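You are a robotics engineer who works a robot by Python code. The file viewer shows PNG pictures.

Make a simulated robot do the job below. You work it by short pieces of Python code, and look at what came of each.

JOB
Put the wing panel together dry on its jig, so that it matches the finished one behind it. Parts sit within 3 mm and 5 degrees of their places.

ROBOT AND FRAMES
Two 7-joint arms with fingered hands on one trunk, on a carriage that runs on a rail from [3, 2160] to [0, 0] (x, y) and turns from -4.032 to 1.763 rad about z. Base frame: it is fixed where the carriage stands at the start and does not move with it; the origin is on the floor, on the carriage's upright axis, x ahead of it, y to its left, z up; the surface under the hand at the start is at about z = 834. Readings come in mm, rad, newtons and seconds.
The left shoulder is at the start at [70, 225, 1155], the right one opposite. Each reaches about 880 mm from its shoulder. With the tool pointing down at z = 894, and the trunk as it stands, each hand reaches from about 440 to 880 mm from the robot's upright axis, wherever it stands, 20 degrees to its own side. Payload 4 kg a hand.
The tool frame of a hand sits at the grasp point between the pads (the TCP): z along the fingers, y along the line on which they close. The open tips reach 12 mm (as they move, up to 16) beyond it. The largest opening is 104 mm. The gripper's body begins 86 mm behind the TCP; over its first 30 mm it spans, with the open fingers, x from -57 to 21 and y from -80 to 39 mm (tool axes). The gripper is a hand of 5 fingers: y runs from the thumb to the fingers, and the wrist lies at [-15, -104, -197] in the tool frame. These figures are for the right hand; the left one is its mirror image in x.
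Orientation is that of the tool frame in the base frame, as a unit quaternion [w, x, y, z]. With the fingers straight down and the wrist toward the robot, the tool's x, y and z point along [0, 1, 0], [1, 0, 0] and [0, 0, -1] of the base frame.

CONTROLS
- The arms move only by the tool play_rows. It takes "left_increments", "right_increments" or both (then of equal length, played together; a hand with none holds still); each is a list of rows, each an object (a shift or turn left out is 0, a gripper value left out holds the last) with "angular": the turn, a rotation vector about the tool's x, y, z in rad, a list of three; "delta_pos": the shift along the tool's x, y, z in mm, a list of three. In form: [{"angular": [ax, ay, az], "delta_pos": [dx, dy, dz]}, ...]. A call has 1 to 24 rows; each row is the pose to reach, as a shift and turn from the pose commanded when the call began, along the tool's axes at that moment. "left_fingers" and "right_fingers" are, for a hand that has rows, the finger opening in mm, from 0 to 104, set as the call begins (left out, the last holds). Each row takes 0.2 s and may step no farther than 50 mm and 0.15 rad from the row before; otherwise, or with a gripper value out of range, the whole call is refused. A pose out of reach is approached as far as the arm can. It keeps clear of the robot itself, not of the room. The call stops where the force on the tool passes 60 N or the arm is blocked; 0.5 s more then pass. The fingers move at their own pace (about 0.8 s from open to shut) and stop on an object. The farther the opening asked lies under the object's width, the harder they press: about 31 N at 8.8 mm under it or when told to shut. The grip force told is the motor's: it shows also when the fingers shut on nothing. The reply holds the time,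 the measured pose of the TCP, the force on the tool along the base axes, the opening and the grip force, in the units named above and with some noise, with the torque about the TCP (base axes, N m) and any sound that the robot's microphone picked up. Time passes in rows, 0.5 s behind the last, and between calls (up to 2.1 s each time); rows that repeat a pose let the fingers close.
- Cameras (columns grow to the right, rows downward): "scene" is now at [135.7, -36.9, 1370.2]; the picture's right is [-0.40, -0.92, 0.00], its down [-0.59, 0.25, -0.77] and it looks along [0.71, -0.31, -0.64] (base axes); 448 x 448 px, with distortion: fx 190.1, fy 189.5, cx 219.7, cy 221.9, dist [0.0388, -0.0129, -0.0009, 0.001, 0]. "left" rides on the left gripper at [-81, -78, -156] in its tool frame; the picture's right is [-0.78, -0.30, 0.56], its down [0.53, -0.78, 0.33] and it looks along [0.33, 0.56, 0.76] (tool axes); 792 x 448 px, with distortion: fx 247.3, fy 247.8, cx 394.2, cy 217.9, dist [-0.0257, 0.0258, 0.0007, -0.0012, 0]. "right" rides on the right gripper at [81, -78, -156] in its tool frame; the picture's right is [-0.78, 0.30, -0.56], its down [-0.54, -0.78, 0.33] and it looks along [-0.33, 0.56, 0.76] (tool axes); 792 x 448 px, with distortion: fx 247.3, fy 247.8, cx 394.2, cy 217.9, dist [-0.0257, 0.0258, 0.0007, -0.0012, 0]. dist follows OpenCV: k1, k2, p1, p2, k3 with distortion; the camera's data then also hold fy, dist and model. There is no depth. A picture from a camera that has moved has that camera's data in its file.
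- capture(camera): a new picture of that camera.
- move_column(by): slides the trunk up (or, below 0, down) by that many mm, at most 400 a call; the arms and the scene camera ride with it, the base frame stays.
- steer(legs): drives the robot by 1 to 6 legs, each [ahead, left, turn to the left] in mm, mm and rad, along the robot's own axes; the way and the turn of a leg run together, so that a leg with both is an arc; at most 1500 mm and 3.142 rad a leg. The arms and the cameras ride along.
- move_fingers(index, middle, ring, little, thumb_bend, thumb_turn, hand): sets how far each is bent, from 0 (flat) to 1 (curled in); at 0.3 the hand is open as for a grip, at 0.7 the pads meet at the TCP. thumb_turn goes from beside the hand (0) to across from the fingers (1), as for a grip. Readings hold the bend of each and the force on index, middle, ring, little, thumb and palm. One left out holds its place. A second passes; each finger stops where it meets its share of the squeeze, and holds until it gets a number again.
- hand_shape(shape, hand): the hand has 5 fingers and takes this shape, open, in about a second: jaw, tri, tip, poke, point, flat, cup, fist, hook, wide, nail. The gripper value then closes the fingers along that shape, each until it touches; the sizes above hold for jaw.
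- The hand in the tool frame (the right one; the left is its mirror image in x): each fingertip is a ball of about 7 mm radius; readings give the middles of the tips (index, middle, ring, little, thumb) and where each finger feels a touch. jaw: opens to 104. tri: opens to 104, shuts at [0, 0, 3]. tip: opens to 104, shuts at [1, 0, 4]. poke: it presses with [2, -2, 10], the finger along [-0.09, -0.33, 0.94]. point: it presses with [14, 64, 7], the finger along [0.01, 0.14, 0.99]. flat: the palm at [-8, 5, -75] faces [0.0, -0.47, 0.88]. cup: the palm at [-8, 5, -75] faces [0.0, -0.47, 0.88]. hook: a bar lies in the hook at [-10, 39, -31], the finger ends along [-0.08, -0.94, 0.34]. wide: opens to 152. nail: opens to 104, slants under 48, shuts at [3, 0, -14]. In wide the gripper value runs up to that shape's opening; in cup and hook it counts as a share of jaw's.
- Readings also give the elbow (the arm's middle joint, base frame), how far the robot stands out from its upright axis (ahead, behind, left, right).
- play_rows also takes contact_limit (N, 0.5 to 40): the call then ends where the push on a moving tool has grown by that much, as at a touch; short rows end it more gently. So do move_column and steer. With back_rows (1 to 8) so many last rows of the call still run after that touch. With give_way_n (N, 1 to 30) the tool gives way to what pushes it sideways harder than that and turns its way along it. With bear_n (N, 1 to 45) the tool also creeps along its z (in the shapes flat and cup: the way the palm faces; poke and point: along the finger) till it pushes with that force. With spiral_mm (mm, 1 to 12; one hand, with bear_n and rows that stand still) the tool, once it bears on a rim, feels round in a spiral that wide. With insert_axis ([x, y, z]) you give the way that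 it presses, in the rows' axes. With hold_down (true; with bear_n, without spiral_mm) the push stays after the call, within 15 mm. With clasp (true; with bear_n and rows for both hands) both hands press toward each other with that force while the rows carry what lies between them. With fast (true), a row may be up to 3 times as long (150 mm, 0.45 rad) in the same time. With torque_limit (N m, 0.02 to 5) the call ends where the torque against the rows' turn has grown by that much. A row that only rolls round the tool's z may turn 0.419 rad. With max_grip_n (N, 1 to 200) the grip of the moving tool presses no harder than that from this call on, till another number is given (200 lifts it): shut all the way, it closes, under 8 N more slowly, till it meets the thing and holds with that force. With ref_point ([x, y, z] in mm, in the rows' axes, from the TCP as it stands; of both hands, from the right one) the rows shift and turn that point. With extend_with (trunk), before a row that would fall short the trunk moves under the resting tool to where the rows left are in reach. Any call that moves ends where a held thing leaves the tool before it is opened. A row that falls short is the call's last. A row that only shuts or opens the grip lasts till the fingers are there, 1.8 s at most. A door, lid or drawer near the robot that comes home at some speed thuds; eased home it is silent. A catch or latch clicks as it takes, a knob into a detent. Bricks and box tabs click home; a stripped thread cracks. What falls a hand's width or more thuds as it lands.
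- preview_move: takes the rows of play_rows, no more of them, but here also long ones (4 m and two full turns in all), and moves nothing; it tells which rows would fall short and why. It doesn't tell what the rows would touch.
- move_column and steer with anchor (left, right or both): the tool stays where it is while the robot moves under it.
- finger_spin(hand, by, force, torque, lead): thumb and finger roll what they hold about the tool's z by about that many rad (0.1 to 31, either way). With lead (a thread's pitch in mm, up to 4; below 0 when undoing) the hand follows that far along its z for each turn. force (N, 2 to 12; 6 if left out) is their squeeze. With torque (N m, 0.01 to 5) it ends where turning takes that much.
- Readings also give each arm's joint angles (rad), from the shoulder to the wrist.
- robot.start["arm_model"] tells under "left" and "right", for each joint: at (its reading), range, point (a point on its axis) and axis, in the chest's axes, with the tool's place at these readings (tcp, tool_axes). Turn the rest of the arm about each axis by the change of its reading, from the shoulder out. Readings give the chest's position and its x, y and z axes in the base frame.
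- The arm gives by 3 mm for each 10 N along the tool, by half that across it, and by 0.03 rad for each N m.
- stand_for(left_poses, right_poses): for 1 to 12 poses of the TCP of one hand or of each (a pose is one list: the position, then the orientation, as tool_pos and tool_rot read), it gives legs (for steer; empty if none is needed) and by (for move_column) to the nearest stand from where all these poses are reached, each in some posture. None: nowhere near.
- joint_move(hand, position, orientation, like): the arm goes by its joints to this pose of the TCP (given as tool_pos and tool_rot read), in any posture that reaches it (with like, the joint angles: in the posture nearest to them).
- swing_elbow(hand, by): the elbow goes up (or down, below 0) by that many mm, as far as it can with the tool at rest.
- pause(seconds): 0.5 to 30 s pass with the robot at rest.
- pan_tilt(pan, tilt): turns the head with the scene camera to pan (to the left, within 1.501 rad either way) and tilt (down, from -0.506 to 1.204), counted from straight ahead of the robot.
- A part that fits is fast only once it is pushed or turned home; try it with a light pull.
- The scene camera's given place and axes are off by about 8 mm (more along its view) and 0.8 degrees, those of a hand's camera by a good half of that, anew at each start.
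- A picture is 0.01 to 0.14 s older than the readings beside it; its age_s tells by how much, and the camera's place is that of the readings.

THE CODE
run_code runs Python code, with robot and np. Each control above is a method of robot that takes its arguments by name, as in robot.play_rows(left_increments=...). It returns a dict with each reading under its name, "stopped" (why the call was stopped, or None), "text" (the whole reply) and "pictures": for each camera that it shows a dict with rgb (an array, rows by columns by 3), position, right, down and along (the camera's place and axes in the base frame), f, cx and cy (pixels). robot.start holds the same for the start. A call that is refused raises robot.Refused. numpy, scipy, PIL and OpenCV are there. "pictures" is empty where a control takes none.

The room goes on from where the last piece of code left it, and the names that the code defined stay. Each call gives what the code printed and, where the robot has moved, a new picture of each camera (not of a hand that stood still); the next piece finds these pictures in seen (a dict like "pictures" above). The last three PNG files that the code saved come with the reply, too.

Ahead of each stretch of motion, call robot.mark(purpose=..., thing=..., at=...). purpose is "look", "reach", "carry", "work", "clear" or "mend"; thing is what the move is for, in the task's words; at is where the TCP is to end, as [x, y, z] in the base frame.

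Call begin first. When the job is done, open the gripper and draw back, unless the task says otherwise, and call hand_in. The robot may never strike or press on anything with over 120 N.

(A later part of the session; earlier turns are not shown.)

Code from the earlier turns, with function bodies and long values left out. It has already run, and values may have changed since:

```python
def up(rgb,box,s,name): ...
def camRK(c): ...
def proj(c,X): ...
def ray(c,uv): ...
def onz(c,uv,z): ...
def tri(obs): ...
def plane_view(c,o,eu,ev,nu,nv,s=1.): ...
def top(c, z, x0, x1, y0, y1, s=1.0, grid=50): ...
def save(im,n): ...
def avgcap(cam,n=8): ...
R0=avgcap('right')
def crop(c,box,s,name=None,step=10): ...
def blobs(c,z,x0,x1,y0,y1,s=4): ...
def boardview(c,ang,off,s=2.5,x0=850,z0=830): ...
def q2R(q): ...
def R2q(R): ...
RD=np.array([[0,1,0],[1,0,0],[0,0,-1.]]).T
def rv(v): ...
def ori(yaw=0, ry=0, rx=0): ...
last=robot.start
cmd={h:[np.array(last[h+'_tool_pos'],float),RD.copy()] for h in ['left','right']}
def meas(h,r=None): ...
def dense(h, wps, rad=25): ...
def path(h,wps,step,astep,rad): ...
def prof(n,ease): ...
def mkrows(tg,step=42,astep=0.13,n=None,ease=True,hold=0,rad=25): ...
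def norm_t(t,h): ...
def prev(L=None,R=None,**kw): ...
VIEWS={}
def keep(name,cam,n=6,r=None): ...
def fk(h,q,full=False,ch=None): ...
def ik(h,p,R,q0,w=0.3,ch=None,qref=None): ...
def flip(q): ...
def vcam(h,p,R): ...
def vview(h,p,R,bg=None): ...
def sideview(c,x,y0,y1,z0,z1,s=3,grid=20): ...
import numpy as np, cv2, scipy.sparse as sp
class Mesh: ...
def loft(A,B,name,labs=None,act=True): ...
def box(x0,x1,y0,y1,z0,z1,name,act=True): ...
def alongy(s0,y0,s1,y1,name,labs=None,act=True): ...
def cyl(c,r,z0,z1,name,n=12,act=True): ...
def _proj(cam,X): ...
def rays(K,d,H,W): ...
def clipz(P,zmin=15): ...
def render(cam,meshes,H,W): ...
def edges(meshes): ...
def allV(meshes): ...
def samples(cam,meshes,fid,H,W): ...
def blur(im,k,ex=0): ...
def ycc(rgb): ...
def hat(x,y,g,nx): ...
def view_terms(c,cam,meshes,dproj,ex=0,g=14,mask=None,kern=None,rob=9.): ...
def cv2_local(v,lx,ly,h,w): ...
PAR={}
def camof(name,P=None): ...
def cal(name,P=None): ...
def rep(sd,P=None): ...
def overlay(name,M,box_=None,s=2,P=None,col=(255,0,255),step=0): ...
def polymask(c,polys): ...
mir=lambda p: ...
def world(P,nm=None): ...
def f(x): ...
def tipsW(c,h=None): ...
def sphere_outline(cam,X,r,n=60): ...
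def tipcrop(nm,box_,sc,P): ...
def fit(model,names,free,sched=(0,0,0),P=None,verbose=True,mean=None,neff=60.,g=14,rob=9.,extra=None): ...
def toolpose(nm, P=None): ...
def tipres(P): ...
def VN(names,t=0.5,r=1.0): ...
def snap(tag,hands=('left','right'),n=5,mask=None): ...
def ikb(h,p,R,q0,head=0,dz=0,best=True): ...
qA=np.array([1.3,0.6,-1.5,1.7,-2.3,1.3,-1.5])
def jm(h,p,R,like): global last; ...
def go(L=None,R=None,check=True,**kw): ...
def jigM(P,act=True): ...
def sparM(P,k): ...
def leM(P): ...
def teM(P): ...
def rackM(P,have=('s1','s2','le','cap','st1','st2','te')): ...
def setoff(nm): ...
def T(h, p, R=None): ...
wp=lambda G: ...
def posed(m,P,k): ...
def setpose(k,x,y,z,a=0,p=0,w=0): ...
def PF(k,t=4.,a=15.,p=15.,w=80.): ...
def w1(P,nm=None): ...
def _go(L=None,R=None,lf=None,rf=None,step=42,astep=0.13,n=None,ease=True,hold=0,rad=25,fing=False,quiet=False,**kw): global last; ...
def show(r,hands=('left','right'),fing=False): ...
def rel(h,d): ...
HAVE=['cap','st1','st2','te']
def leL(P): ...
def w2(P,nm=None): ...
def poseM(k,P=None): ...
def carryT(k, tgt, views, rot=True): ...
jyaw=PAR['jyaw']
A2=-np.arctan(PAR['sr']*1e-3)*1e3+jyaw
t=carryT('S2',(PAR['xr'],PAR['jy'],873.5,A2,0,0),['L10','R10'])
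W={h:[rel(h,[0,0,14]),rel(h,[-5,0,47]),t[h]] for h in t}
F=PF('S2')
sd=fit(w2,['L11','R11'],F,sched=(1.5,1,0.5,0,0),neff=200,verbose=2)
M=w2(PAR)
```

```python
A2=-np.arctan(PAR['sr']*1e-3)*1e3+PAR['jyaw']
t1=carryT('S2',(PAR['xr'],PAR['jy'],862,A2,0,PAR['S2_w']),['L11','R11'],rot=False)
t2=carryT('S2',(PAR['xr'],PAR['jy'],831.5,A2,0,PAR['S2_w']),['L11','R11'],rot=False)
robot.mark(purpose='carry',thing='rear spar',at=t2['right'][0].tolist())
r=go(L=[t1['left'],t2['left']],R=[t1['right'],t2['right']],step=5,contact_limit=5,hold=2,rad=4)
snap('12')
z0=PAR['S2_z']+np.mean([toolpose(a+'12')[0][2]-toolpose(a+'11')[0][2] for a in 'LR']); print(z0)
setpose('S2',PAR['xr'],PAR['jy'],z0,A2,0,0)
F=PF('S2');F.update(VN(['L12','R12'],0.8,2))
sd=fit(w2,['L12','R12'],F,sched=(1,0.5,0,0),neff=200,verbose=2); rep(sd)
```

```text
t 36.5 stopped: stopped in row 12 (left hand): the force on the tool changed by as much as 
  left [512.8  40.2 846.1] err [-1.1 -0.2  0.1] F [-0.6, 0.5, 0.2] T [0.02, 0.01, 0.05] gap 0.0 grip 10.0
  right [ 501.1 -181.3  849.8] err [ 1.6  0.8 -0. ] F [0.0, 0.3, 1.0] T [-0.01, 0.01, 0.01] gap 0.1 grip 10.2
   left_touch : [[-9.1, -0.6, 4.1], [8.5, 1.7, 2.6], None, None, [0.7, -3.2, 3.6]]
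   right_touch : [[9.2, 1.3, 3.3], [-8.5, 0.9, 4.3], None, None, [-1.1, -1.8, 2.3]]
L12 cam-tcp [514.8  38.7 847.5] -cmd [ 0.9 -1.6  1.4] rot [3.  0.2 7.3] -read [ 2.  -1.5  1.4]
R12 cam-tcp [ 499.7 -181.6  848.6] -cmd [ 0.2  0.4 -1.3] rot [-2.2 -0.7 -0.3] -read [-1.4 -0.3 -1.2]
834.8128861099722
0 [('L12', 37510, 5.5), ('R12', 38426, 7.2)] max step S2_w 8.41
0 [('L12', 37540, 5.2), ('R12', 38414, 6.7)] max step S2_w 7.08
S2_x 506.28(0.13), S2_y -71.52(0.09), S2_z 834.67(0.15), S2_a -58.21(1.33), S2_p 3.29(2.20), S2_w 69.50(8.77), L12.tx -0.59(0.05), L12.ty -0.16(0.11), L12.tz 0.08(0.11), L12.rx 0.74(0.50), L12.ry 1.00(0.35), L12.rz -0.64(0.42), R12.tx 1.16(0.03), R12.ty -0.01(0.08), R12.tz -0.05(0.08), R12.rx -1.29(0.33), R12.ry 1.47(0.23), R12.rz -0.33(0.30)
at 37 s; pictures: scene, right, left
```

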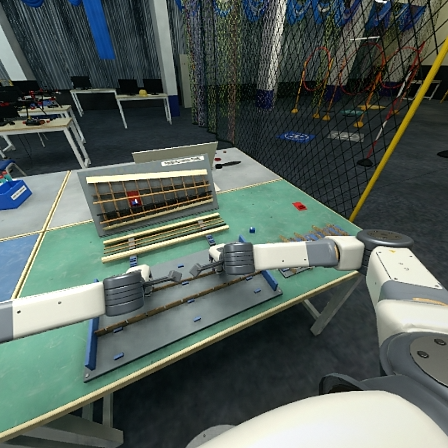

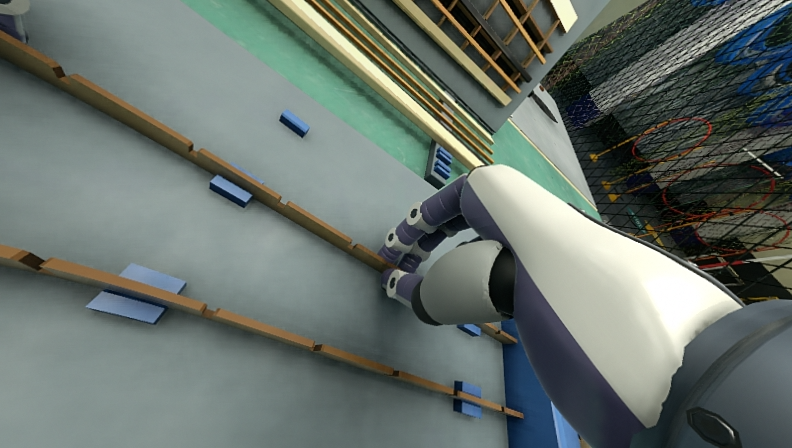

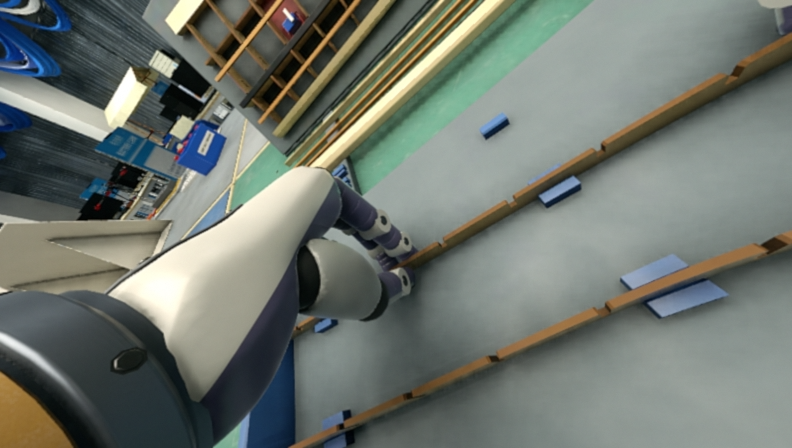

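```python
r=go(L=rel('left',[0,0.8,-2.0]),R=rel('right',[0,0.8,-1.8]),n=2,hold=1,contact_limit=6)
robot.mark(purpose='clear',thing='rear spar',at=(cmd['right'][0]+[0,0,60]).tolist())
r=go(L=rel('left',[0,0,0]),R=rel('right',[0,0,0]),lf=9,rf=9,n=1)
snap('13')
setpose('S2',PAR['xr'],PAR['jy'],832.6,A2,0,0)
F=PF('S2');F.update(VN(['L13','R13'],0.8,2));F.update(PF('S1',1,2,2,30))
sd=fit(w2,['L13','R13'],F,sched=(1,0.5,0,0),neff=200,verbose=2); rep(sd)
print(last['left_joint angles'],last['right_joint angles'])
```

```text
t 37.4 stopped: None
  left [512.8  40.6 845.9] err [-1.1 -0.6  1.9] F [-1.5, 0.1, 6.3] T [-0.03, 0.08, 0.06] gap 0.0 grip 9.8
  right [ 499.1 -181.7  848.2] err [-0.4 -0.4  0.2] F [0.7, -0.3, -0.5] T [-0.04, -0.03, -0.01] gap 0.1 grip 10.3
   left_touch : [[-9.5, -0.2, 3.6], [8.5, 0.6, 2.8], None, None, [-1.1, -5.0, 6.0]]
   right_touch : [[9.2, 1.2, 3.3], [-8.7, 0.9, 4.2], None, None, [-0.8, -1.9, 3.2]]
t 39.2 stopped: None
  left [514.4  40.8 847.4] err [ 0.5 -0.4  3.4] F [0.46, 0.13, 1.11] T [0.03, 0.01, 0.0] gap 11.1 grip 0.1
  right [ 499.4 -181.6  847.8] err [-0.1 -0.3 -0.2] F [0.1, -0.09, -0.13] T [0.01, -0.02, -0.01] gap 10.0 grip 0.0
   left_touch : [None, None, None, None, [-3.9, -17.7, 12.5]]
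L13 cam-tcp [513.3  39.6 848.1] -cmd [-0.7 -1.6  4.1] rot [ 1.8 -0.1  5.1] -read [-1.1 -1.2  0.7]
R13 cam-tcp [ 501.  -181.8  847.8] -cmd [ 1.5 -0.5 -0.2] rot [-2.4 -2.   0.3] -read [ 1.6 -0.2  0. ]
0 [('L13', 37231, 5.7), ('R13', 38189, 6.9)] max step S2_w 11.27
0 [('L13', 37501, 5.5), ('R13', 38369, 6.6)] max step S2_w 5.09
S2_x 506.29(0.09), S2_y -71.10(0.09), S2_z 832.88(0.14), S2_a -58.42(1.02), S2_p -0.03(1.67), S2_w 13.04(5.24), L13.tx 1.03(0.05), L13.ty -0.57(0.12), L13.tz 0.09(0.11), L13.rx 0.70(0.50), L13.ry 0.59(0.35), L13.rz 0.33(0.49), R13.tx -0.19(0.04), R13.ty 0.70(0.08), R13.tz -0.38(0.08), R13.rx -1.15(0.34), R13.ry 1.51(0.25), R13.rz -0.65(0.36), S1_x 440.67(0.09), S1_y -70.63(0.07), S1_z 832.93(0.14), S1_a -1.70(0.47), S1_p -0.60(1.04), S1_w -15.36(4.26)
[1.403, 0.508, -1.78, 2.028, -2.58, 1.391, -1.491] [1.023, 0.935, -1.374, 2.208, -2.688, 1.379, -1.768]
at 39 s; pictures: scene, right, left
```

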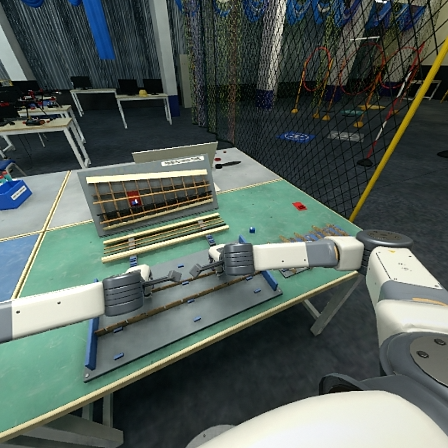

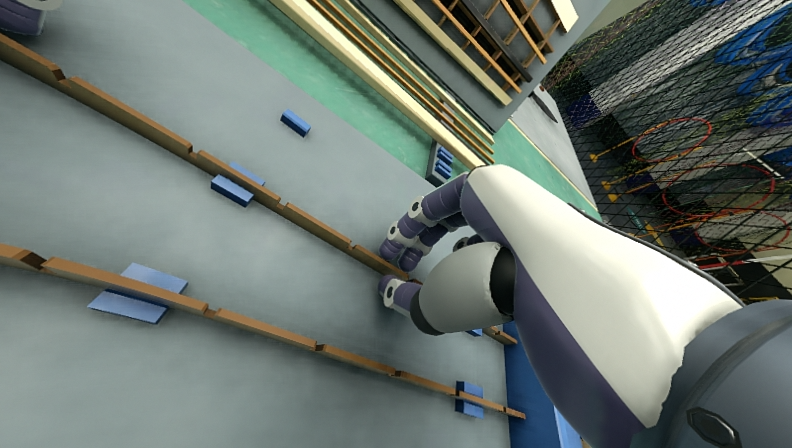

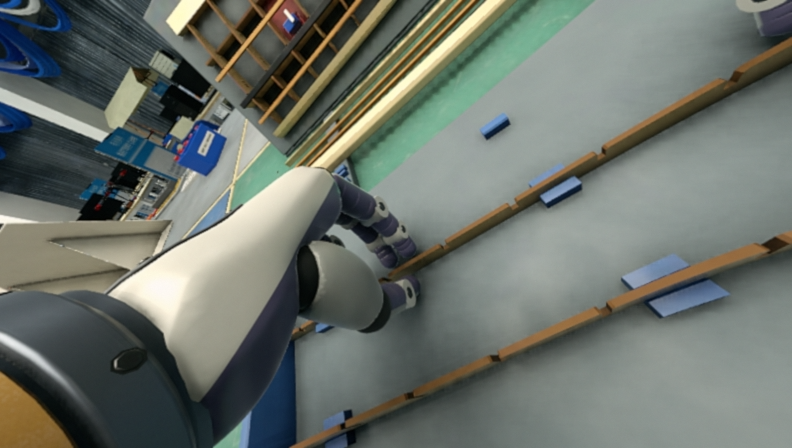

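```python
def px2tool(nm,uv,xt):
    c=cal(nm);p,v=ray(c,uv);tp,R=toolpose(nm);p=R.T@(p-tp);v=v@R
    return p+v*((xt-p[0])/v[:,0])[:,None]
save(crop(VIEWS['R13'],(365,170,485,340),7),'a.png')
o90=ori(-90)
WL=[rel('left',[0,0,45]),([450,300,1000],RD)]
WR=[rel('right',[0,0,70]),([460,-330,965],ori(-40)),([375,-560,965],o90)]
prev(L=WL,R=WR)
c=vcam('right',np.array([375,-560,965.]),o90)
print(proj(c,[(390,-430,850),(540,-430,850),(390,-740,850),(540,-740,850),(690,-700,825),(642,-403,840)]))
```

```text
16 rows: every row is in reach
left fingertips at the last pose, as now bent (base frame): [[462.0, 291.0, 997.0], [462.0, 308.0, 997.0], [443.0, 324.0, 1059.0], [443.0, 336.0, 1065.0], [435.0, 299.0, 998.0]]
right fingertips at the last pose, as now bent (base frame): [[385.0, -571.0, 960.0], [367.0, -571.0, 960.0], [351.0, -552.0, 1022.0], [340.0, -552.0, 1027.0], [376.0, -547.0, 961.0]]
[[   250.216    424.993]
 [   -38.269    377.337]
 [   379.164    168.418]
 [   288.106     99.374]
 [   128.282     32.18 ]
 [-10000.    -10000.   ]]
at 39 s; pictures: scene, a.png
```

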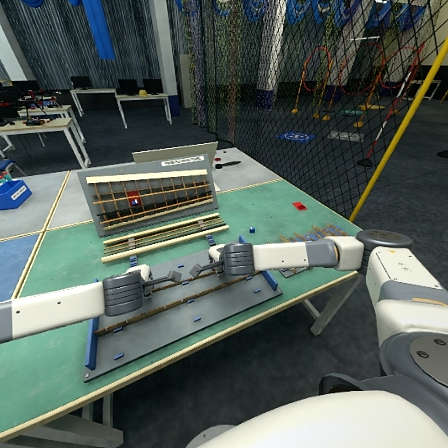

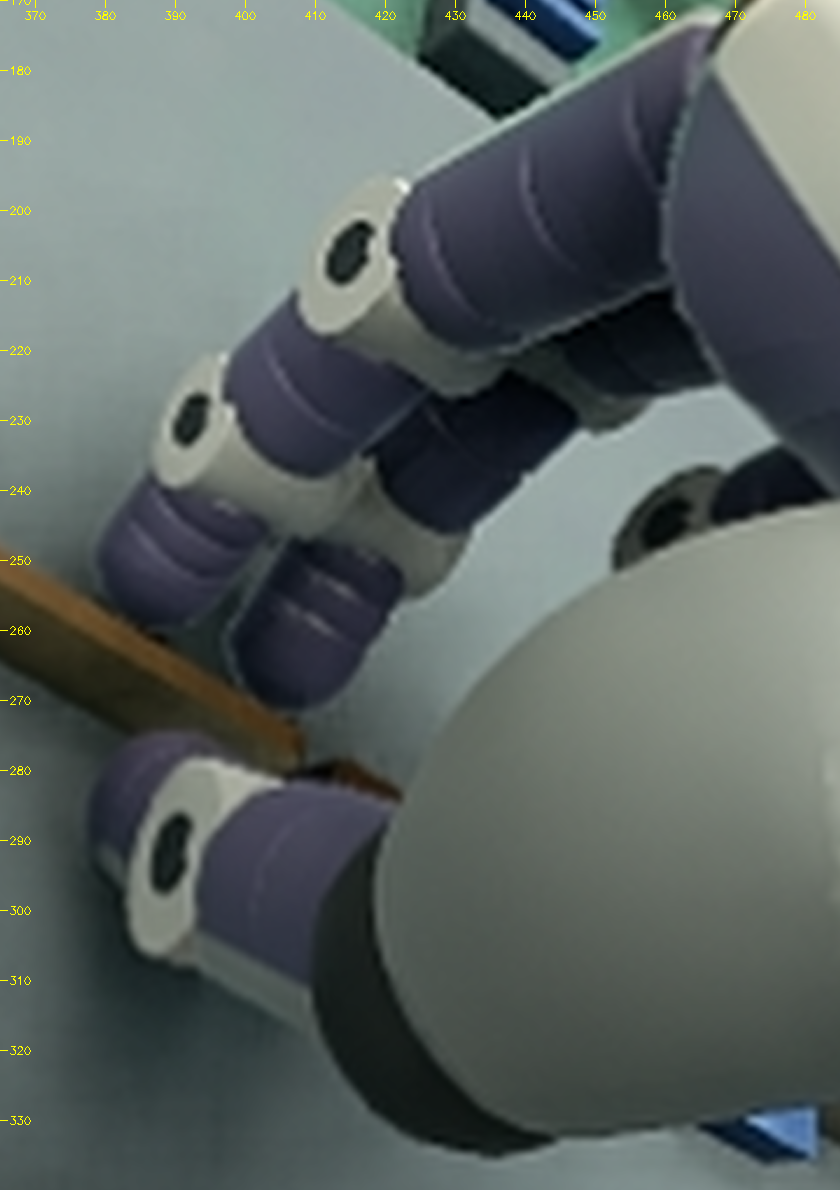

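```python
print('DIP',px2tool('R13',[(392.3,230)],17).round(1),'PIP',px2tool('R13',[(414.8,206)],18).round(1),'thumb IP',px2tool('R13',[(389.8,292)],9).round(1))
WL=[rel('left',[0,0,45]),([450,300,1000],RD)]
WR=[rel('right',[0,0,70]),([460,-330,965],ori(-40)),([385,-525,965],o90)]
robot.mark(purpose='reach',thing='rib rack, root rib',at=[385,-525,965])
r=go(L=WL,R=WR); print(r['right_joint angles'],r['right_elbow'])
snap('14',['right'])
c=VIEWS['R14']; crop(c,(0,20,480,448),3,'a.png',20)
save(top(cal('R14'),845,350,760,-800,-380,3.4,20),'b.png')
```

```text
DIP [[17.  19.  -8.6]] PIP [[ 18.   29.3 -30.9]] thumb IP [[  9. -24. -18.]]
t 43.0 stopped: None
  left [449.8 299.9 999.8] err [-0.2 -0.1 -0.2] F [0.5, -0.2, 0.1] T [0.0, 0.02, -0.02] gap 9.4 grip 0.1
  right [ 386.4 -525.2  965.6] err [ 1.4 -0.2  0.6] F [0.7, -0.7, 0.0] T [0.0, -0.01, 0.0] gap 10.2 grip 0.0
[1.098, 1.587, -1.084, 2.115, -2.133, 1.887, -1.131] [85.8, -566.0, 1161.8]
R14 cam-tcp [ 387.4 -525.2  965.3] -cmd [ 2.4 -0.2  0.3] rot [ 2.  -3.6 -7.7] -read [ 1.   0.  -0.3]
at 43 s; pictures: scene, right, left, a.png, b.png
```

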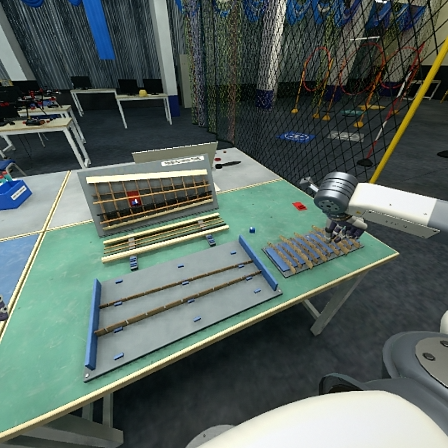

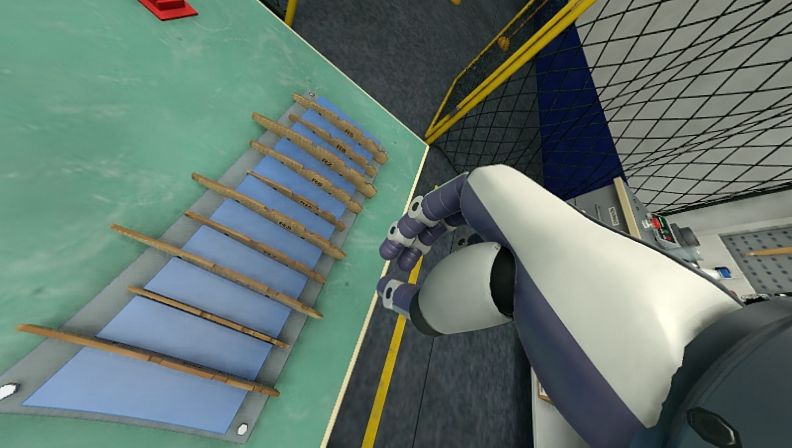

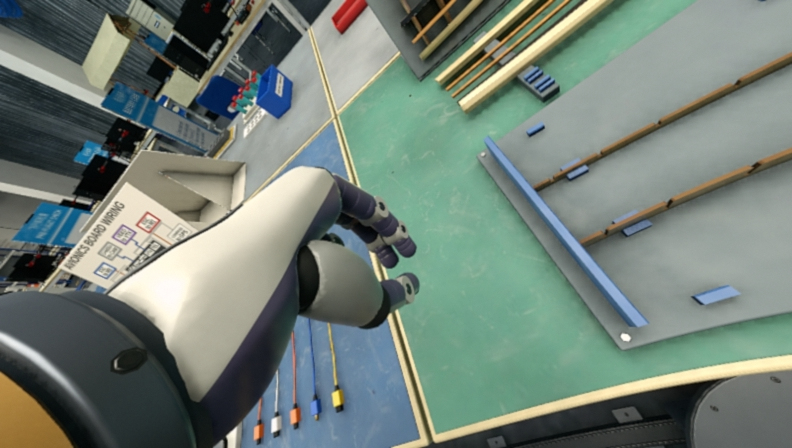

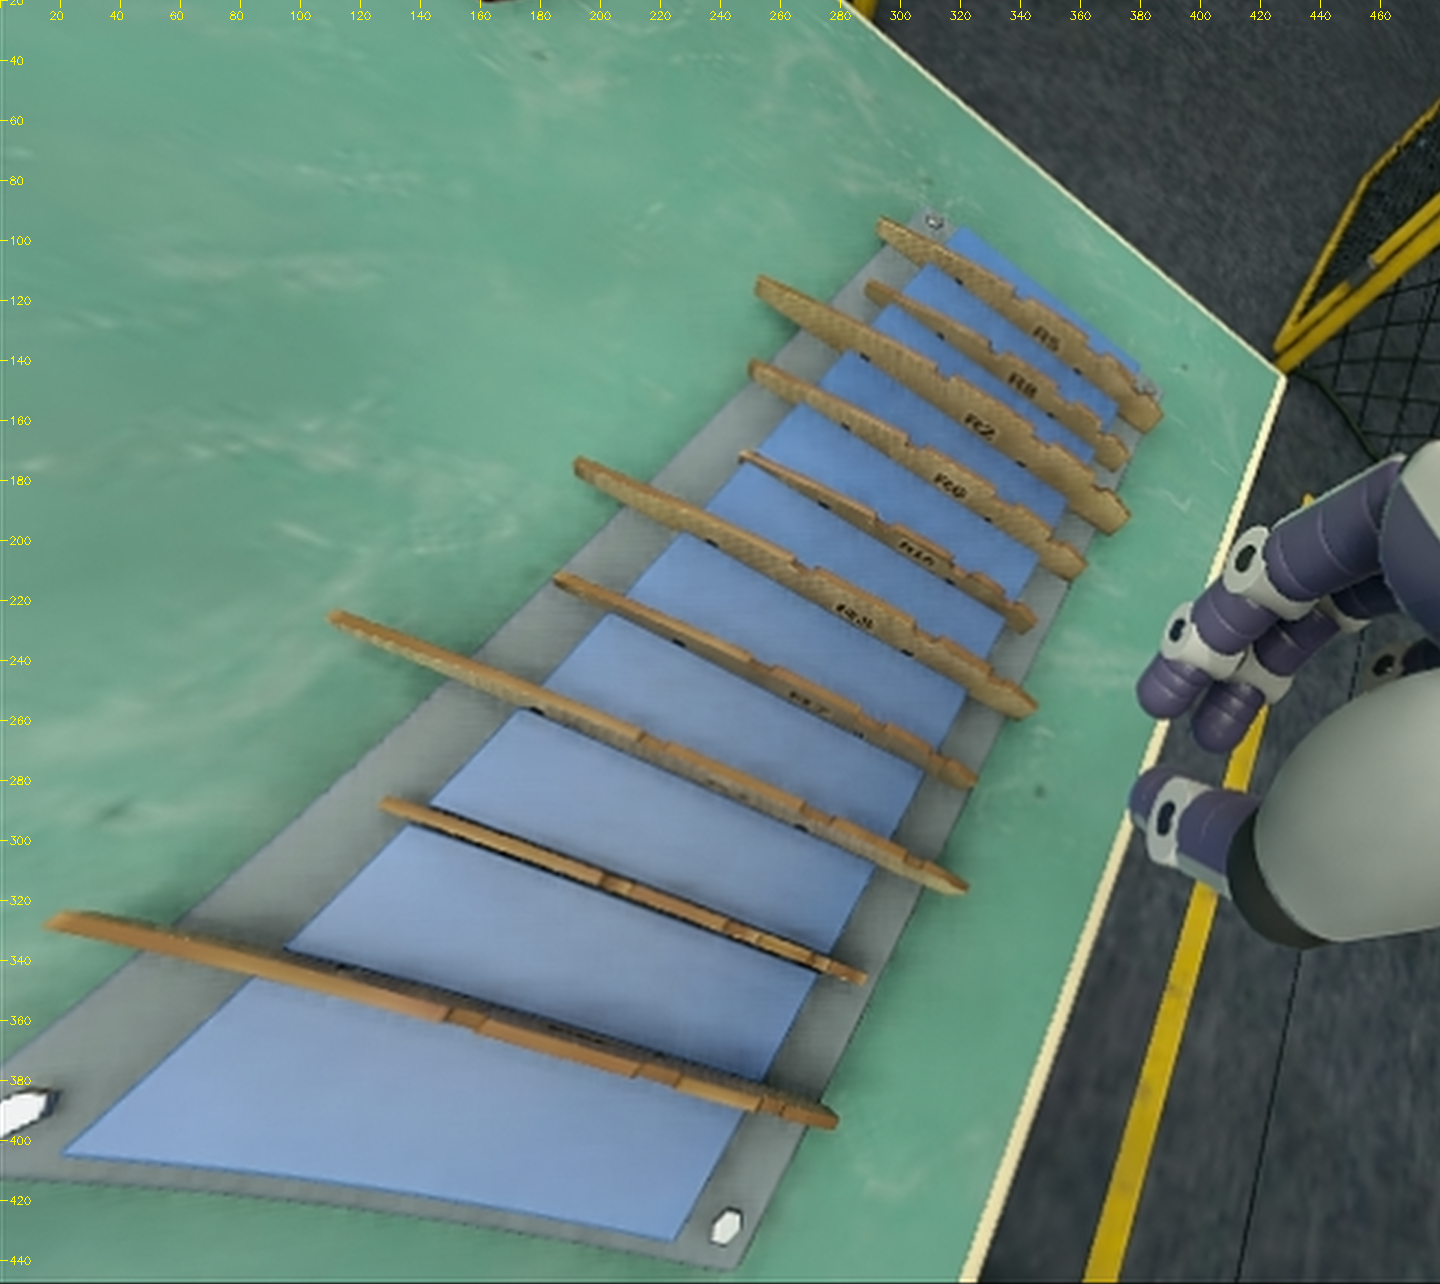

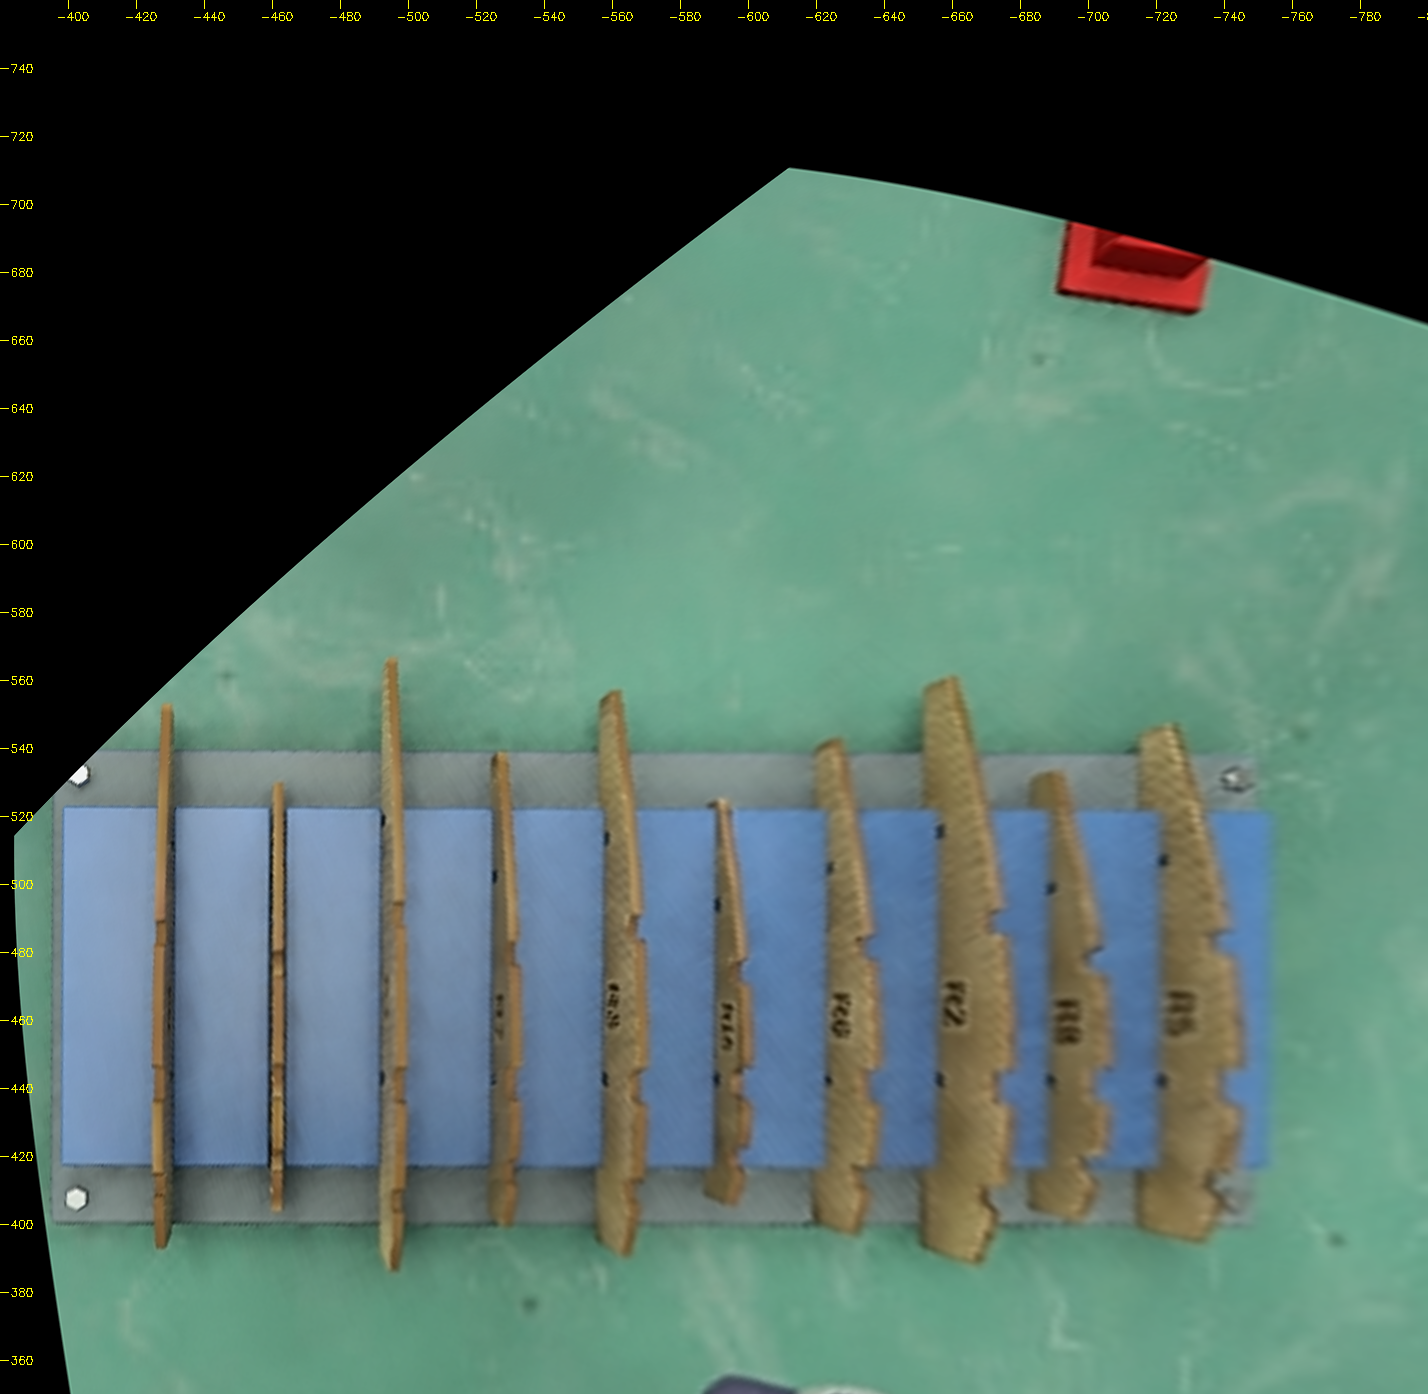

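```python
SLOT={4:0,9:1,1:2,7:3,3:4,10:5,6:6,2:7,8:8,5:9}
UU=[-46,-38,-20,-8,8,20,34,55,75,104]
PAR.update(un=-46.,ut=103.5,ks=0.0009,u1=-28.3,u2=41.8,n1w=5.8,n1d=3.,n2d=3.,ncw=8.8,ncd=5.,bsw=4.,bsd=8.,tr=3.,d0=66.35,d1=57.6)
for j,hh in enumerate([16,20,24.5,26,26,25,22.5,18,13.5,7.5]): PAR['H%d'%j]=float(hh)
def rib_top(P,i,x):
    k=1+P['ks']*(5.5-i)*50; U=[P['un']]+UU[1:-1]+[P['ut']]
    return k*np.interp(np.asarray(x)/k,U,[P['H%d'%j] for j in range(10)])
def ribM(P,i):
    s=(5.5-i)*50;k=1+P['ks']*s; tp=lambda x:float(rib_top(P,i,x)); U=[P['un']]+UU[1:-1]+[P['ut']]
    pts=[(P['un']*k,0)];labs=['n']
    def curve(js):
        for j in js: pts.append((U[j]*k,k*P['H%d'%j]));labs.append('t')
    def notch(x,w,d):
        z=tp(x)-d; pts.extend([(x-w/2,tp(x-w/2)),(x-w/2,z),(x+w/2,z),(x+w/2,tp(x+w/2))]);labs.extend(['a','nb','b','t'])
    curve([0,1]);notch(P['u1']*k,P['n1w'],P['n1d']);curve([2,3]);notch(0,P['ncw'],P['ncd']);curve([4,5,6]);notch(P['u2']*k,P['n2w'] if 'n2w' in P else P['n1w'],P['n2d']);curve([7,8,9])
    labs[-1]='e';pts.append((P['ut']*k,0));labs.append('bot')
    for x in (P['d0']+P['d1']*1e-3*s,0):
        w=P['bsw']/2;c=P.get('bsc',0.9);pts.extend([(x+w+c,0),(x+w,1.3),(x+w,P['bsd']),(x-w,P['bsd']),(x-w,1.3),(x-w-c,0)]);labs.extend(['b','b','sb','a','a','bot'])
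    m=alongy(pts,-P['tr']/2,pts,P['tr']/2,'r%d'%i,labs); return m
PAR.update(kx0=400.,kx1=539.,ky0=-428.,kp=32.,kz=832.,kh=7.,kbx0=417.,kbx1=522.,kg=4.5,kyaw=0.,ke0=34.,ke1=34.,kx=442.)
def ribrackM(P):
    z=P['kz'];y0=P['ky0'];M=[box(P['kx0'],P['kx1'],y0-9*P['kp']-P['ke1'],y0+P['ke0'],P['zt'],z,'kp')]
    for j in range(11):
        y=y0+P['kp']*(0.5-j);w=(P['kp']-P['kg'])/2;M.append(box(P['kbx0'],P['kbx1'],y-w,y+w,z,z+P['kh'],'kb'))
    return [m.tf(rv([0,0,P['kyaw']*1e-3]),None,(470,-570,0)) for m in M]
INRACK=list(range(1,11));ONJIG=[]
def ribRack(P,i):
    y=P['ky0']-P['kp']*SLOT[i]
    return ribM(P,i).tf(rv([P.get('q%dp'%i,0)*1e-3,0,0])).tf(None,[P['kx']+P.get('q%dx'%i,0),y+P.get('q%dy'%i,0),P['kz']]).tf(rv([0,0,P['kyaw']*1e-3]),None,(470,-570,0))
def wk(P,nm=None): return ribrackM(P)+[ribRack(P,i) for i in INRACK]
PAR.update(ky0=-429.,kp=33.,kx=442.,kbx0=416,kbx1=525,kx0=398,kx1=545,kz=832)
M=wk(PAR)
save(np.hstack([overlay('R14',M,(0,70,420,448),2.4),overlay('R0',M,(310,240,470,384),3)[:432,:480].repeat(1,0).tolist() and np.pad(overlay('R0',M,(310,240,470,384),3),((0,907-432),(0,0),(0,0)))]),'a.png')
```

```text
at 43 s; pictures: a.png
```

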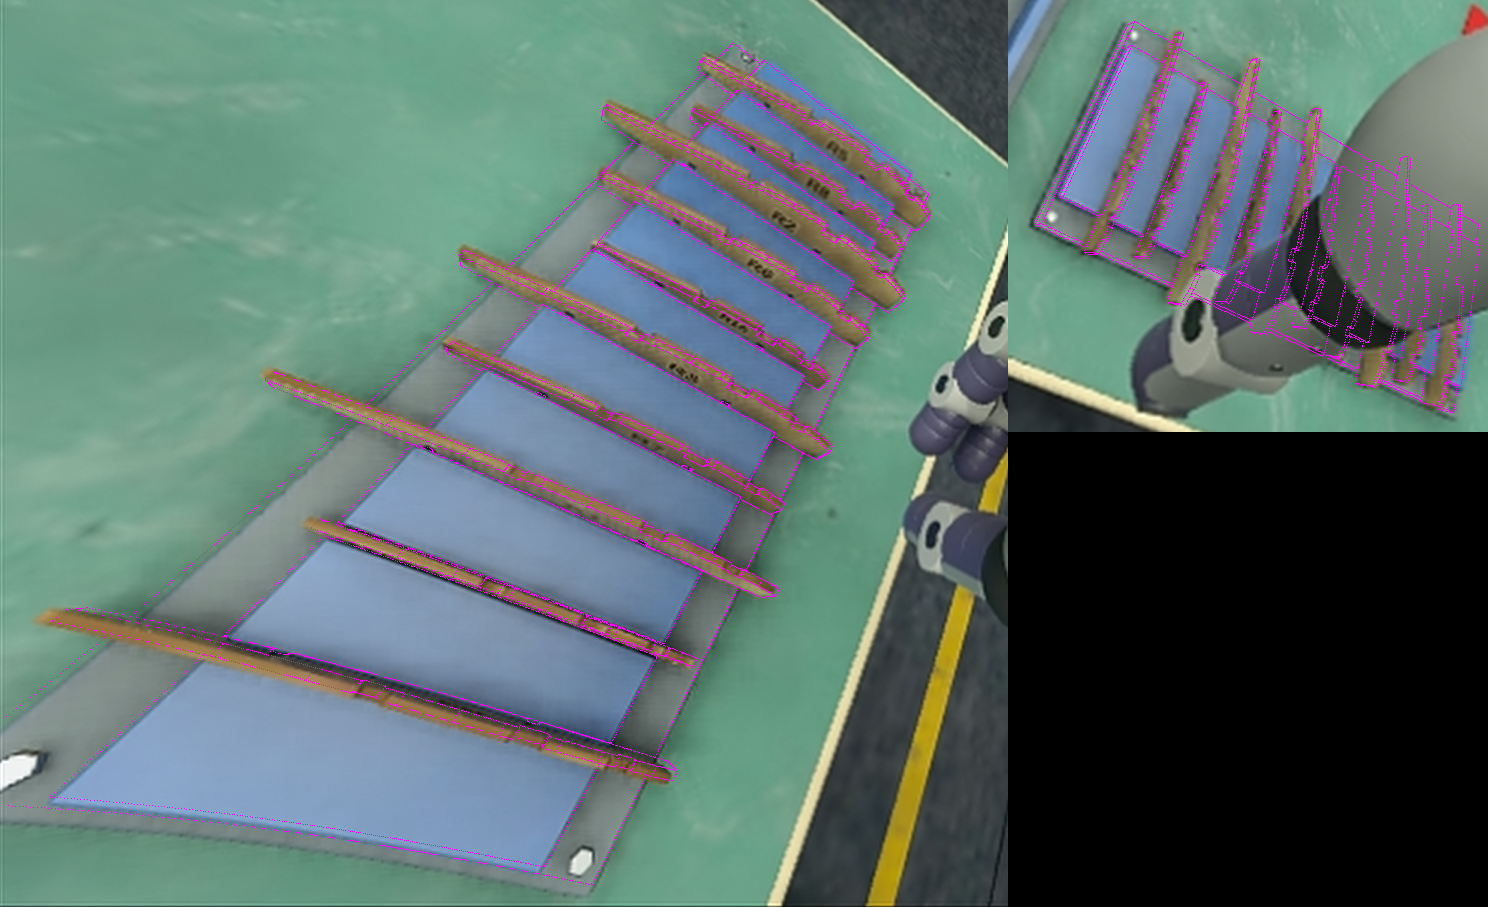

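```python
def wkj(P,nm=None): return wk(P)+[m for m in jigM(P,False) if m.lab[0].startswith('w-1')]
HR_open=[(398,205),(408,186),(425,178),(468,166),(490,162),(522,164),(602,221),(742,296),(792,294),(792,448),(575,448),(536,387),(512,336),(445,360),(412,364),(400,375),(366,383),(350,380),(347,355),(362,338),(372,326),(400,315),(410,295),(430,262),(465,250),(462,236),(432,232),(410,220)]
R0['mask']=polymask(R0,[HR_open])
F={k:6. for k in 'kx0 kx1 ky0 kz kbx0 kbx1 ke0 ke1 kx kyaw'.split()}; F.update(kp=1.,kh=2.,un=3.,ut=3.,ks=1e-4,u1=2.,u2=2.,kg=.5)
F.update({'H%d'%j:2. for j in range(10)}); F.update(VN(['R14'],0.8,2))
class Sc: pass
PAR['ks']=0.9
_rt=rib_top
def rib_top(P,i,x):
    k=1+P['ks']*1e-3*(5.5-i)*50; U=[P['un']]+UU[1:-1]+[P['ut']]
    return k*np.interp(np.asarray(x)/k,U,[P['H%d'%j] for j in range(10)])
def ribM(P,i):
    s=(5.5-i)*50;k=1+P['ks']*1e-3*s; tp=lambda x:float(rib_top(P,i,x)); U=[P['un']]+UU[1:-1]+[P['ut']]
    pts=[(P['un']*k,0)];labs=['n']
    def curve(js):
        for j in js: pts.append((U[j]*k,k*P['H%d'%j]));labs.append('t')
    def notch(x,w,d):
        z=tp(x)-d; pts.extend([(x-w/2,tp(x-w/2)),(x-w/2,z),(x+w/2,z),(x+w/2,tp(x+w/2))]);labs.extend(['a','nb','b','t'])
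    curve([0,1]);notch(P['u1']*k,P['n1w'],P['n1d']);curve([2,3]);notch(0,P['ncw'],P['ncd']);curve([4,5,6]);notch(P['u2']*k,P['n1w'],P['n2d']);curve([7,8,9])
    labs[-1]='e';pts.append((P['ut']*k,0));labs.append('bot')
    for x in (P['d0']+P['d1']*1e-3*s,0):
        w=P['bsw']/2;c=P['bsc'];pts.extend([(x+w+c,0),(x+w,1.3),(x+w,P['bsd']),(x-w,P['bsd']),(x-w,1.3),(x-w-c,0)]);labs.extend(['b','b','sb','a','a','bot'])
    return alongy(pts,-P['tr']/2,pts,P['tr']/2,'r%d'%i,labs)
PAR['bsc']=0.9;F['ks']=0.1
VS=['R14','R0','R6','R3','R11']
sd=fit(wkj,VS,F,sched=(2,1.5,1,1),neff=200,verbose=2)
F.update(n1w=.7,n1d=1,n2d=1,ncw=.7,ncd=1,bsd=1,tr=.3); F.update({'q%d%s'%(i,a):s_ for i in range(1,11) for a,s_ in [('x',1.),('y',.4),('p',30.)]})
sd=fit(wkj,VS,F,sched=(0.5,0,0),neff=200,verbose=2,mean={'q%d%s'%(i,a):0 for i in range(1,11) for a in 'xyp'}); rep(sd)
M=wk(PAR)
save(overlay('R14',M,(170,80,400,300),6),'a.png')
```

```text
1 [('R14', 46837, 4.6), ('R0', 7036, 5.2), ('R6', 2124, 9.2), ('R3', 1923, 8.7), ('R11', 3086, 6.6)] max step kh 0.73
1 [('R14', 46568, 4.5), ('R0', 7055, 5.1), ('R6', 2080, 9.3), ('R3', 1931, 8.8), ('R11', 3019, 6.4)] max step kh 0.43
0 [('R14', 35092, 6.2), ('R0', 5760, 7.9), ('R6', 1531, 11.2), ('R3', 1412, 11.1), ('R11', 2160, 7.4)] max step q5p 6.0
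0 [('R14', 34846, 6.1), ('R0', 5729, 8.0), ('R6', 1485, 10.9), ('R3', 1380, 11.0), ('R11', 2121, 6.7)] max step q9p 3.24
kx0 397.58(0.39), kx1 541.60(0.46), ky0 -426.66(0.38), kz 833.58(0.29), kbx0 416.28(0.41), kbx1 522.73(0.45), ke0 32.45(0.20), ke1 33.25(2.96), kx 442.01(0.54), kyaw -2.36(1.69), kp 33.31(0.09), kh 7.00(0.45), un -45.35(0.55), ut 104.48(0.49), ks 0.87(0.02), u1 -27.10(0.56), u2 40.04(0.38), kg 6.03(0.13), H0 15.12(1.29), H1 18.50(1.05), H2 23.93(0.85), H3 25.24(0.76), H4 25.31(0.73), H5 24.75(0.70), H6 22.92(0.65), H7 19.98(0.54), H8 15.63(0.57), H9 7.67(0.67), R14.tx -0.14(0.50), R14.ty 1.59(0.48), R14.tz 0.03(0.63), R14.rx 0.28(1.31), R14.ry 0.61(1.58), R14.rz 0.92(1.63), n1w 6.47(0.42), n1d 3.36(0.84), n2d 3.36(0.71), ncw 9.27(0.46), ncd 4.81(0.64), bsd 7.63(0.62), tr 3.00(0.08), q1x 0.05(0.50), q1y -0.19(0.16), q1p -4.96(8.62), q2x -0.08(0.58), q2y -0.05(0.34), q2p 10.06(21.06), q3x -0.01(0.53), q3y -0.11(0.30), q3p 4.44(16.68), q4x -0.07(0.43), q4y 0.06(0.16), q4p -9.07(7.32), q5x -0.17(0.65), q5y 0.03(0.36), q5p 0.52(25.42), q6x -0.14(0.65), q6y 0.01(0.35), q6p -1.81(21.34), q7x -0.03(0.50), q7y 0.04(0.23), q7p 3.55(14.26), q8x -0.20(0.62), q8y 0.11(0.35), q8p -6.56(24.79), q9x 0.58(0.55), q9y 0.27(0.18), q9p 3.07(11.48), q10x 0.05(0.61), q10y 0.04(0.32), q10p 4.92(22.25)
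at 43 s; pictures: a.png
```

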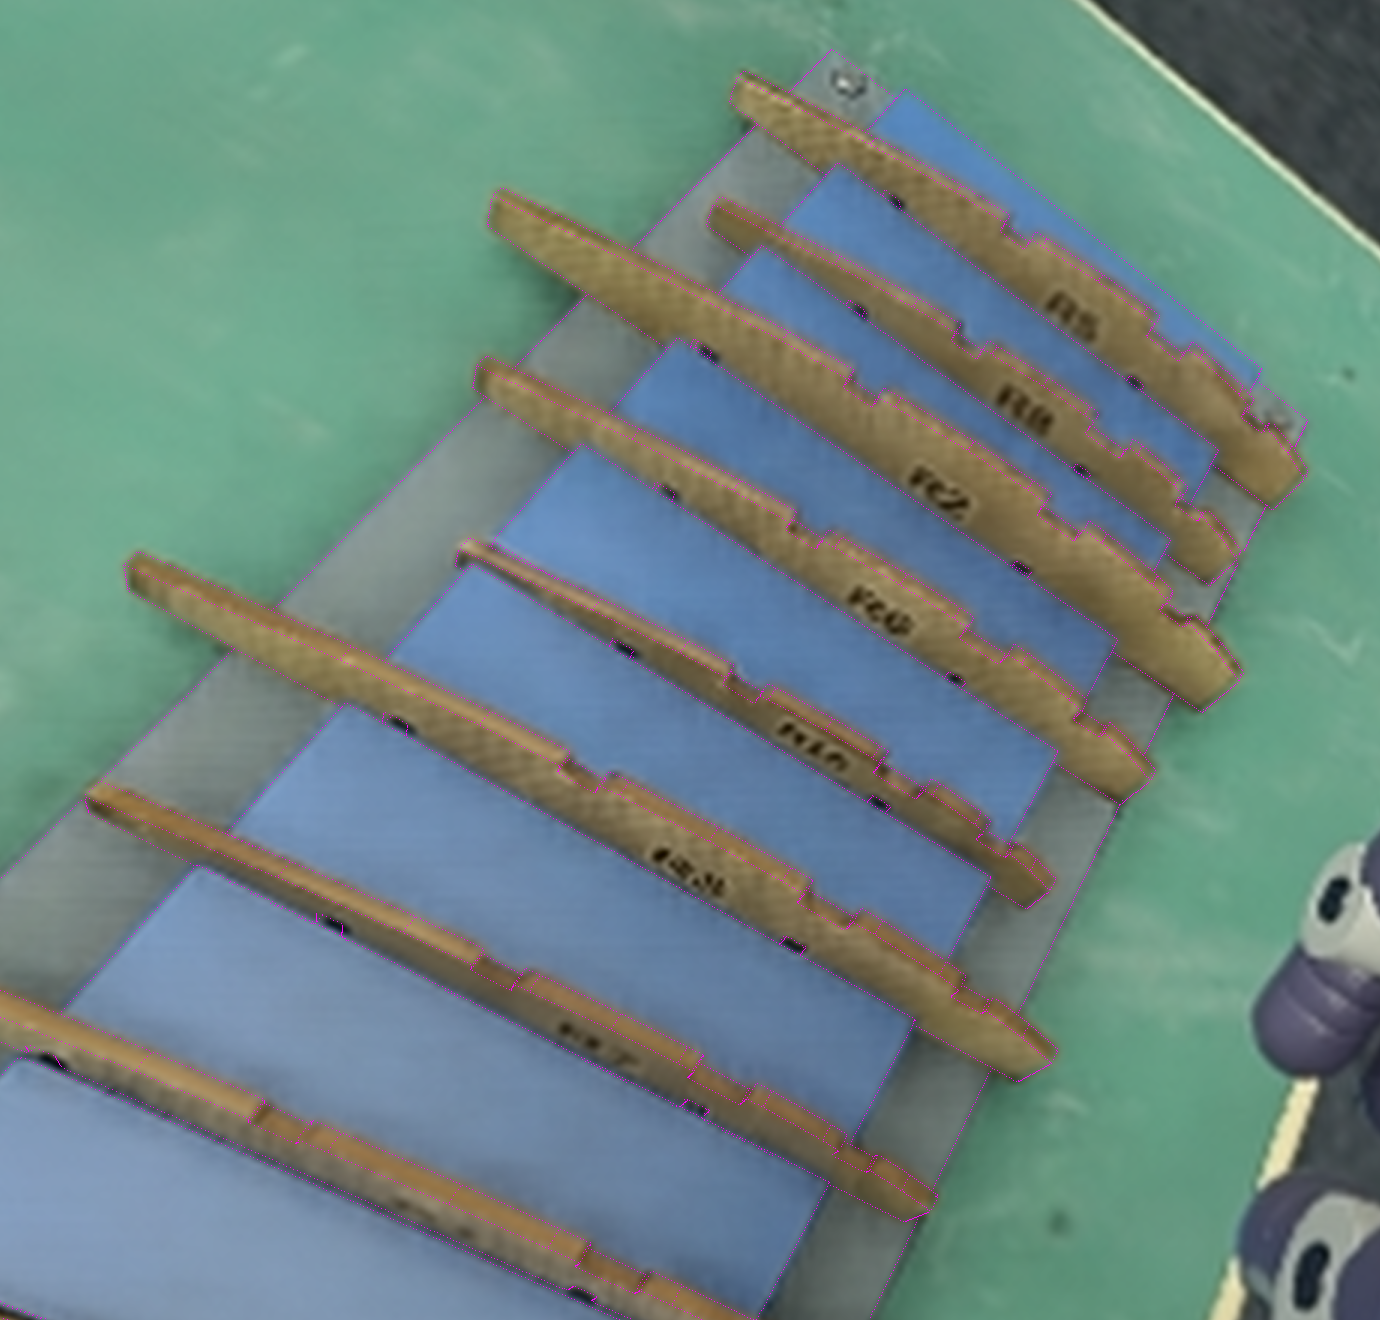

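```python
for head,dz in [(20,50),(20,100),(25,50),(25,100),(25,140),(30,100)]:
    out=[]
    for p in [(470,-727,850),(470,-430,850),(470,-430,915),(470,-296,850),(470,-296,915),(470,-70,915),(470,154,915),(470,154,855)]:
        q,e,m,j,el=ikb('right',p,ori(-90),qA,head,dz); out.append('%3.1f m%.2f j%d'%(e,m,j))
    print(head,dz,out)
for p in [(470,-727,850),(470,-430,850),(470,-296,915),(470,-70,915),(470,154,855)]:
    q,e,m,j,el=ikb('right',p,ori(-90),qA,25,100); print(p,q.round(2),el.round())
```

```text
20 50 ['0.0 m0.77 j2', '0.0 m0.46 j4', '0.0 m0.38 j4', '0.0 m0.26 j6', '0.0 m0.14 j6', '0.0 m0.33 j6', '0.0 m0.28 j6', '0.0 m0.29 j6']
20 100 ['0.0 m0.88 j2', '0.0 m0.55 j4', '0.0 m0.44 j4', '0.0 m0.35 j6', '0.0 m0.23 j6', '0.0 m0.35 j6', '0.0 m0.29 j6', '0.0 m0.29 j2']
25 50 ['0.0 m0.71 j2', '0.0 m0.43 j4', '0.0 m0.35 j4', '0.0 m0.25 j6', '0.0 m0.09 j6', '0.0 m0.31 j6', '0.0 m0.31 j6', '0.0 m0.32 j6']
25 100 ['0.0 m0.83 j2', '0.0 m0.52 j4', '0.0 m0.41 j4', '0.0 m0.36 j6', '0.0 m0.21 j6', '0.0 m0.33 j6', '0.0 m0.32 j6', '0.0 m0.33 j6']
25 140 ['0.0 m0.94 j2', '0.0 m0.55 j5', '0.0 m0.47 j4', '0.0 m0.43 j6', '0.0 m0.30 j6', '0.0 m0.35 j6', '0.0 m0.33 j6', '0.0 m0.34 j6']
30 100 ['0.0 m0.82 j2', '0.0 m0.50 j4', '0.0 m0.39 j4', '0.0 m0.37 j4', '0.0 m0.25 j4', '0.0 m0.31 j6', '0.0 m0.34 j6', '0.0 m0.36 j6']
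(470, -727, 850) [ 0.09  1.73 -1.37  1.15 -1.69  0.51 -1.23] [ 302. -481. 1291.]
(470, -430, 850) [-0.18  1.76 -0.73  1.99 -2.21  1.24 -0.41] [ 322. -469. 1301.]
(470, -296, 915) [ 1.4   1.49 -1.91  2.22 -2.12  1.79 -0.32] [ 340. -462. 1241.]
(470, -70, 915) [ 1.69  0.67 -2.19  2.   -1.6   1.67  0.18] [ 492. -238. 1277.]
(470, 154, 855) [ 1.48  0.01 -2.11  1.23 -1.41  1.67  0.07] [ 458.  -18. 1215.]
at 43 s; pictures: none, as the robot has not moved
```

```python
robot.mark(purpose='reach',thing='stand for the ribs',at=[385,-525,965])
r=robot.move_column(by=130,anchor='right'); last=r; print(r['stopped'],r['right_tool_pos'],r['right_joint angles'],r['right_elbow'],r['chest position'])
r=robot.steer(legs=[[0,0,0.436]],anchor='right'); last=r
print(r['stopped'],r['right_tool_pos'],r['right_tool_rot'],r['right_joint angles'],r['right_elbow'],r['chest position'],r['robot x, y, heading'],r['left_tool_pos'])
cmd['left']=list(meas('left')); cmd['right']=[np.array([385,-525,965.]),o90]
snap('15',['right'])
```

```text
None [386.8, -525.1, 964.2] [0.937, 1.511, -1.323, 2.04, -2.323, 1.618, -0.937] [106.3, -564.0, 1265.7] [0.1, -0.0, 1285.7]
None [388.2, -523.6, 964.4] [-0.002, 1.0, 0.002, 0.002] [0.82, 2.149, -1.676, 2.154, -2.278, 1.133, -0.726] [172.0, -494.8, 1401.8] [-0.9, 0.7, 1287.1] [-1.0, 0.3, 0.442] [279.9, 463.2, 1130.7]
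R15 cam-tcp [ 387.7 -524.   962.1] -cmd [ 2.7  1.  -2.9] rot [ 5.4 -4.9  4.7] -read [-0.5 -0.4 -2.3]
at 50 s; pictures: scene, left
```

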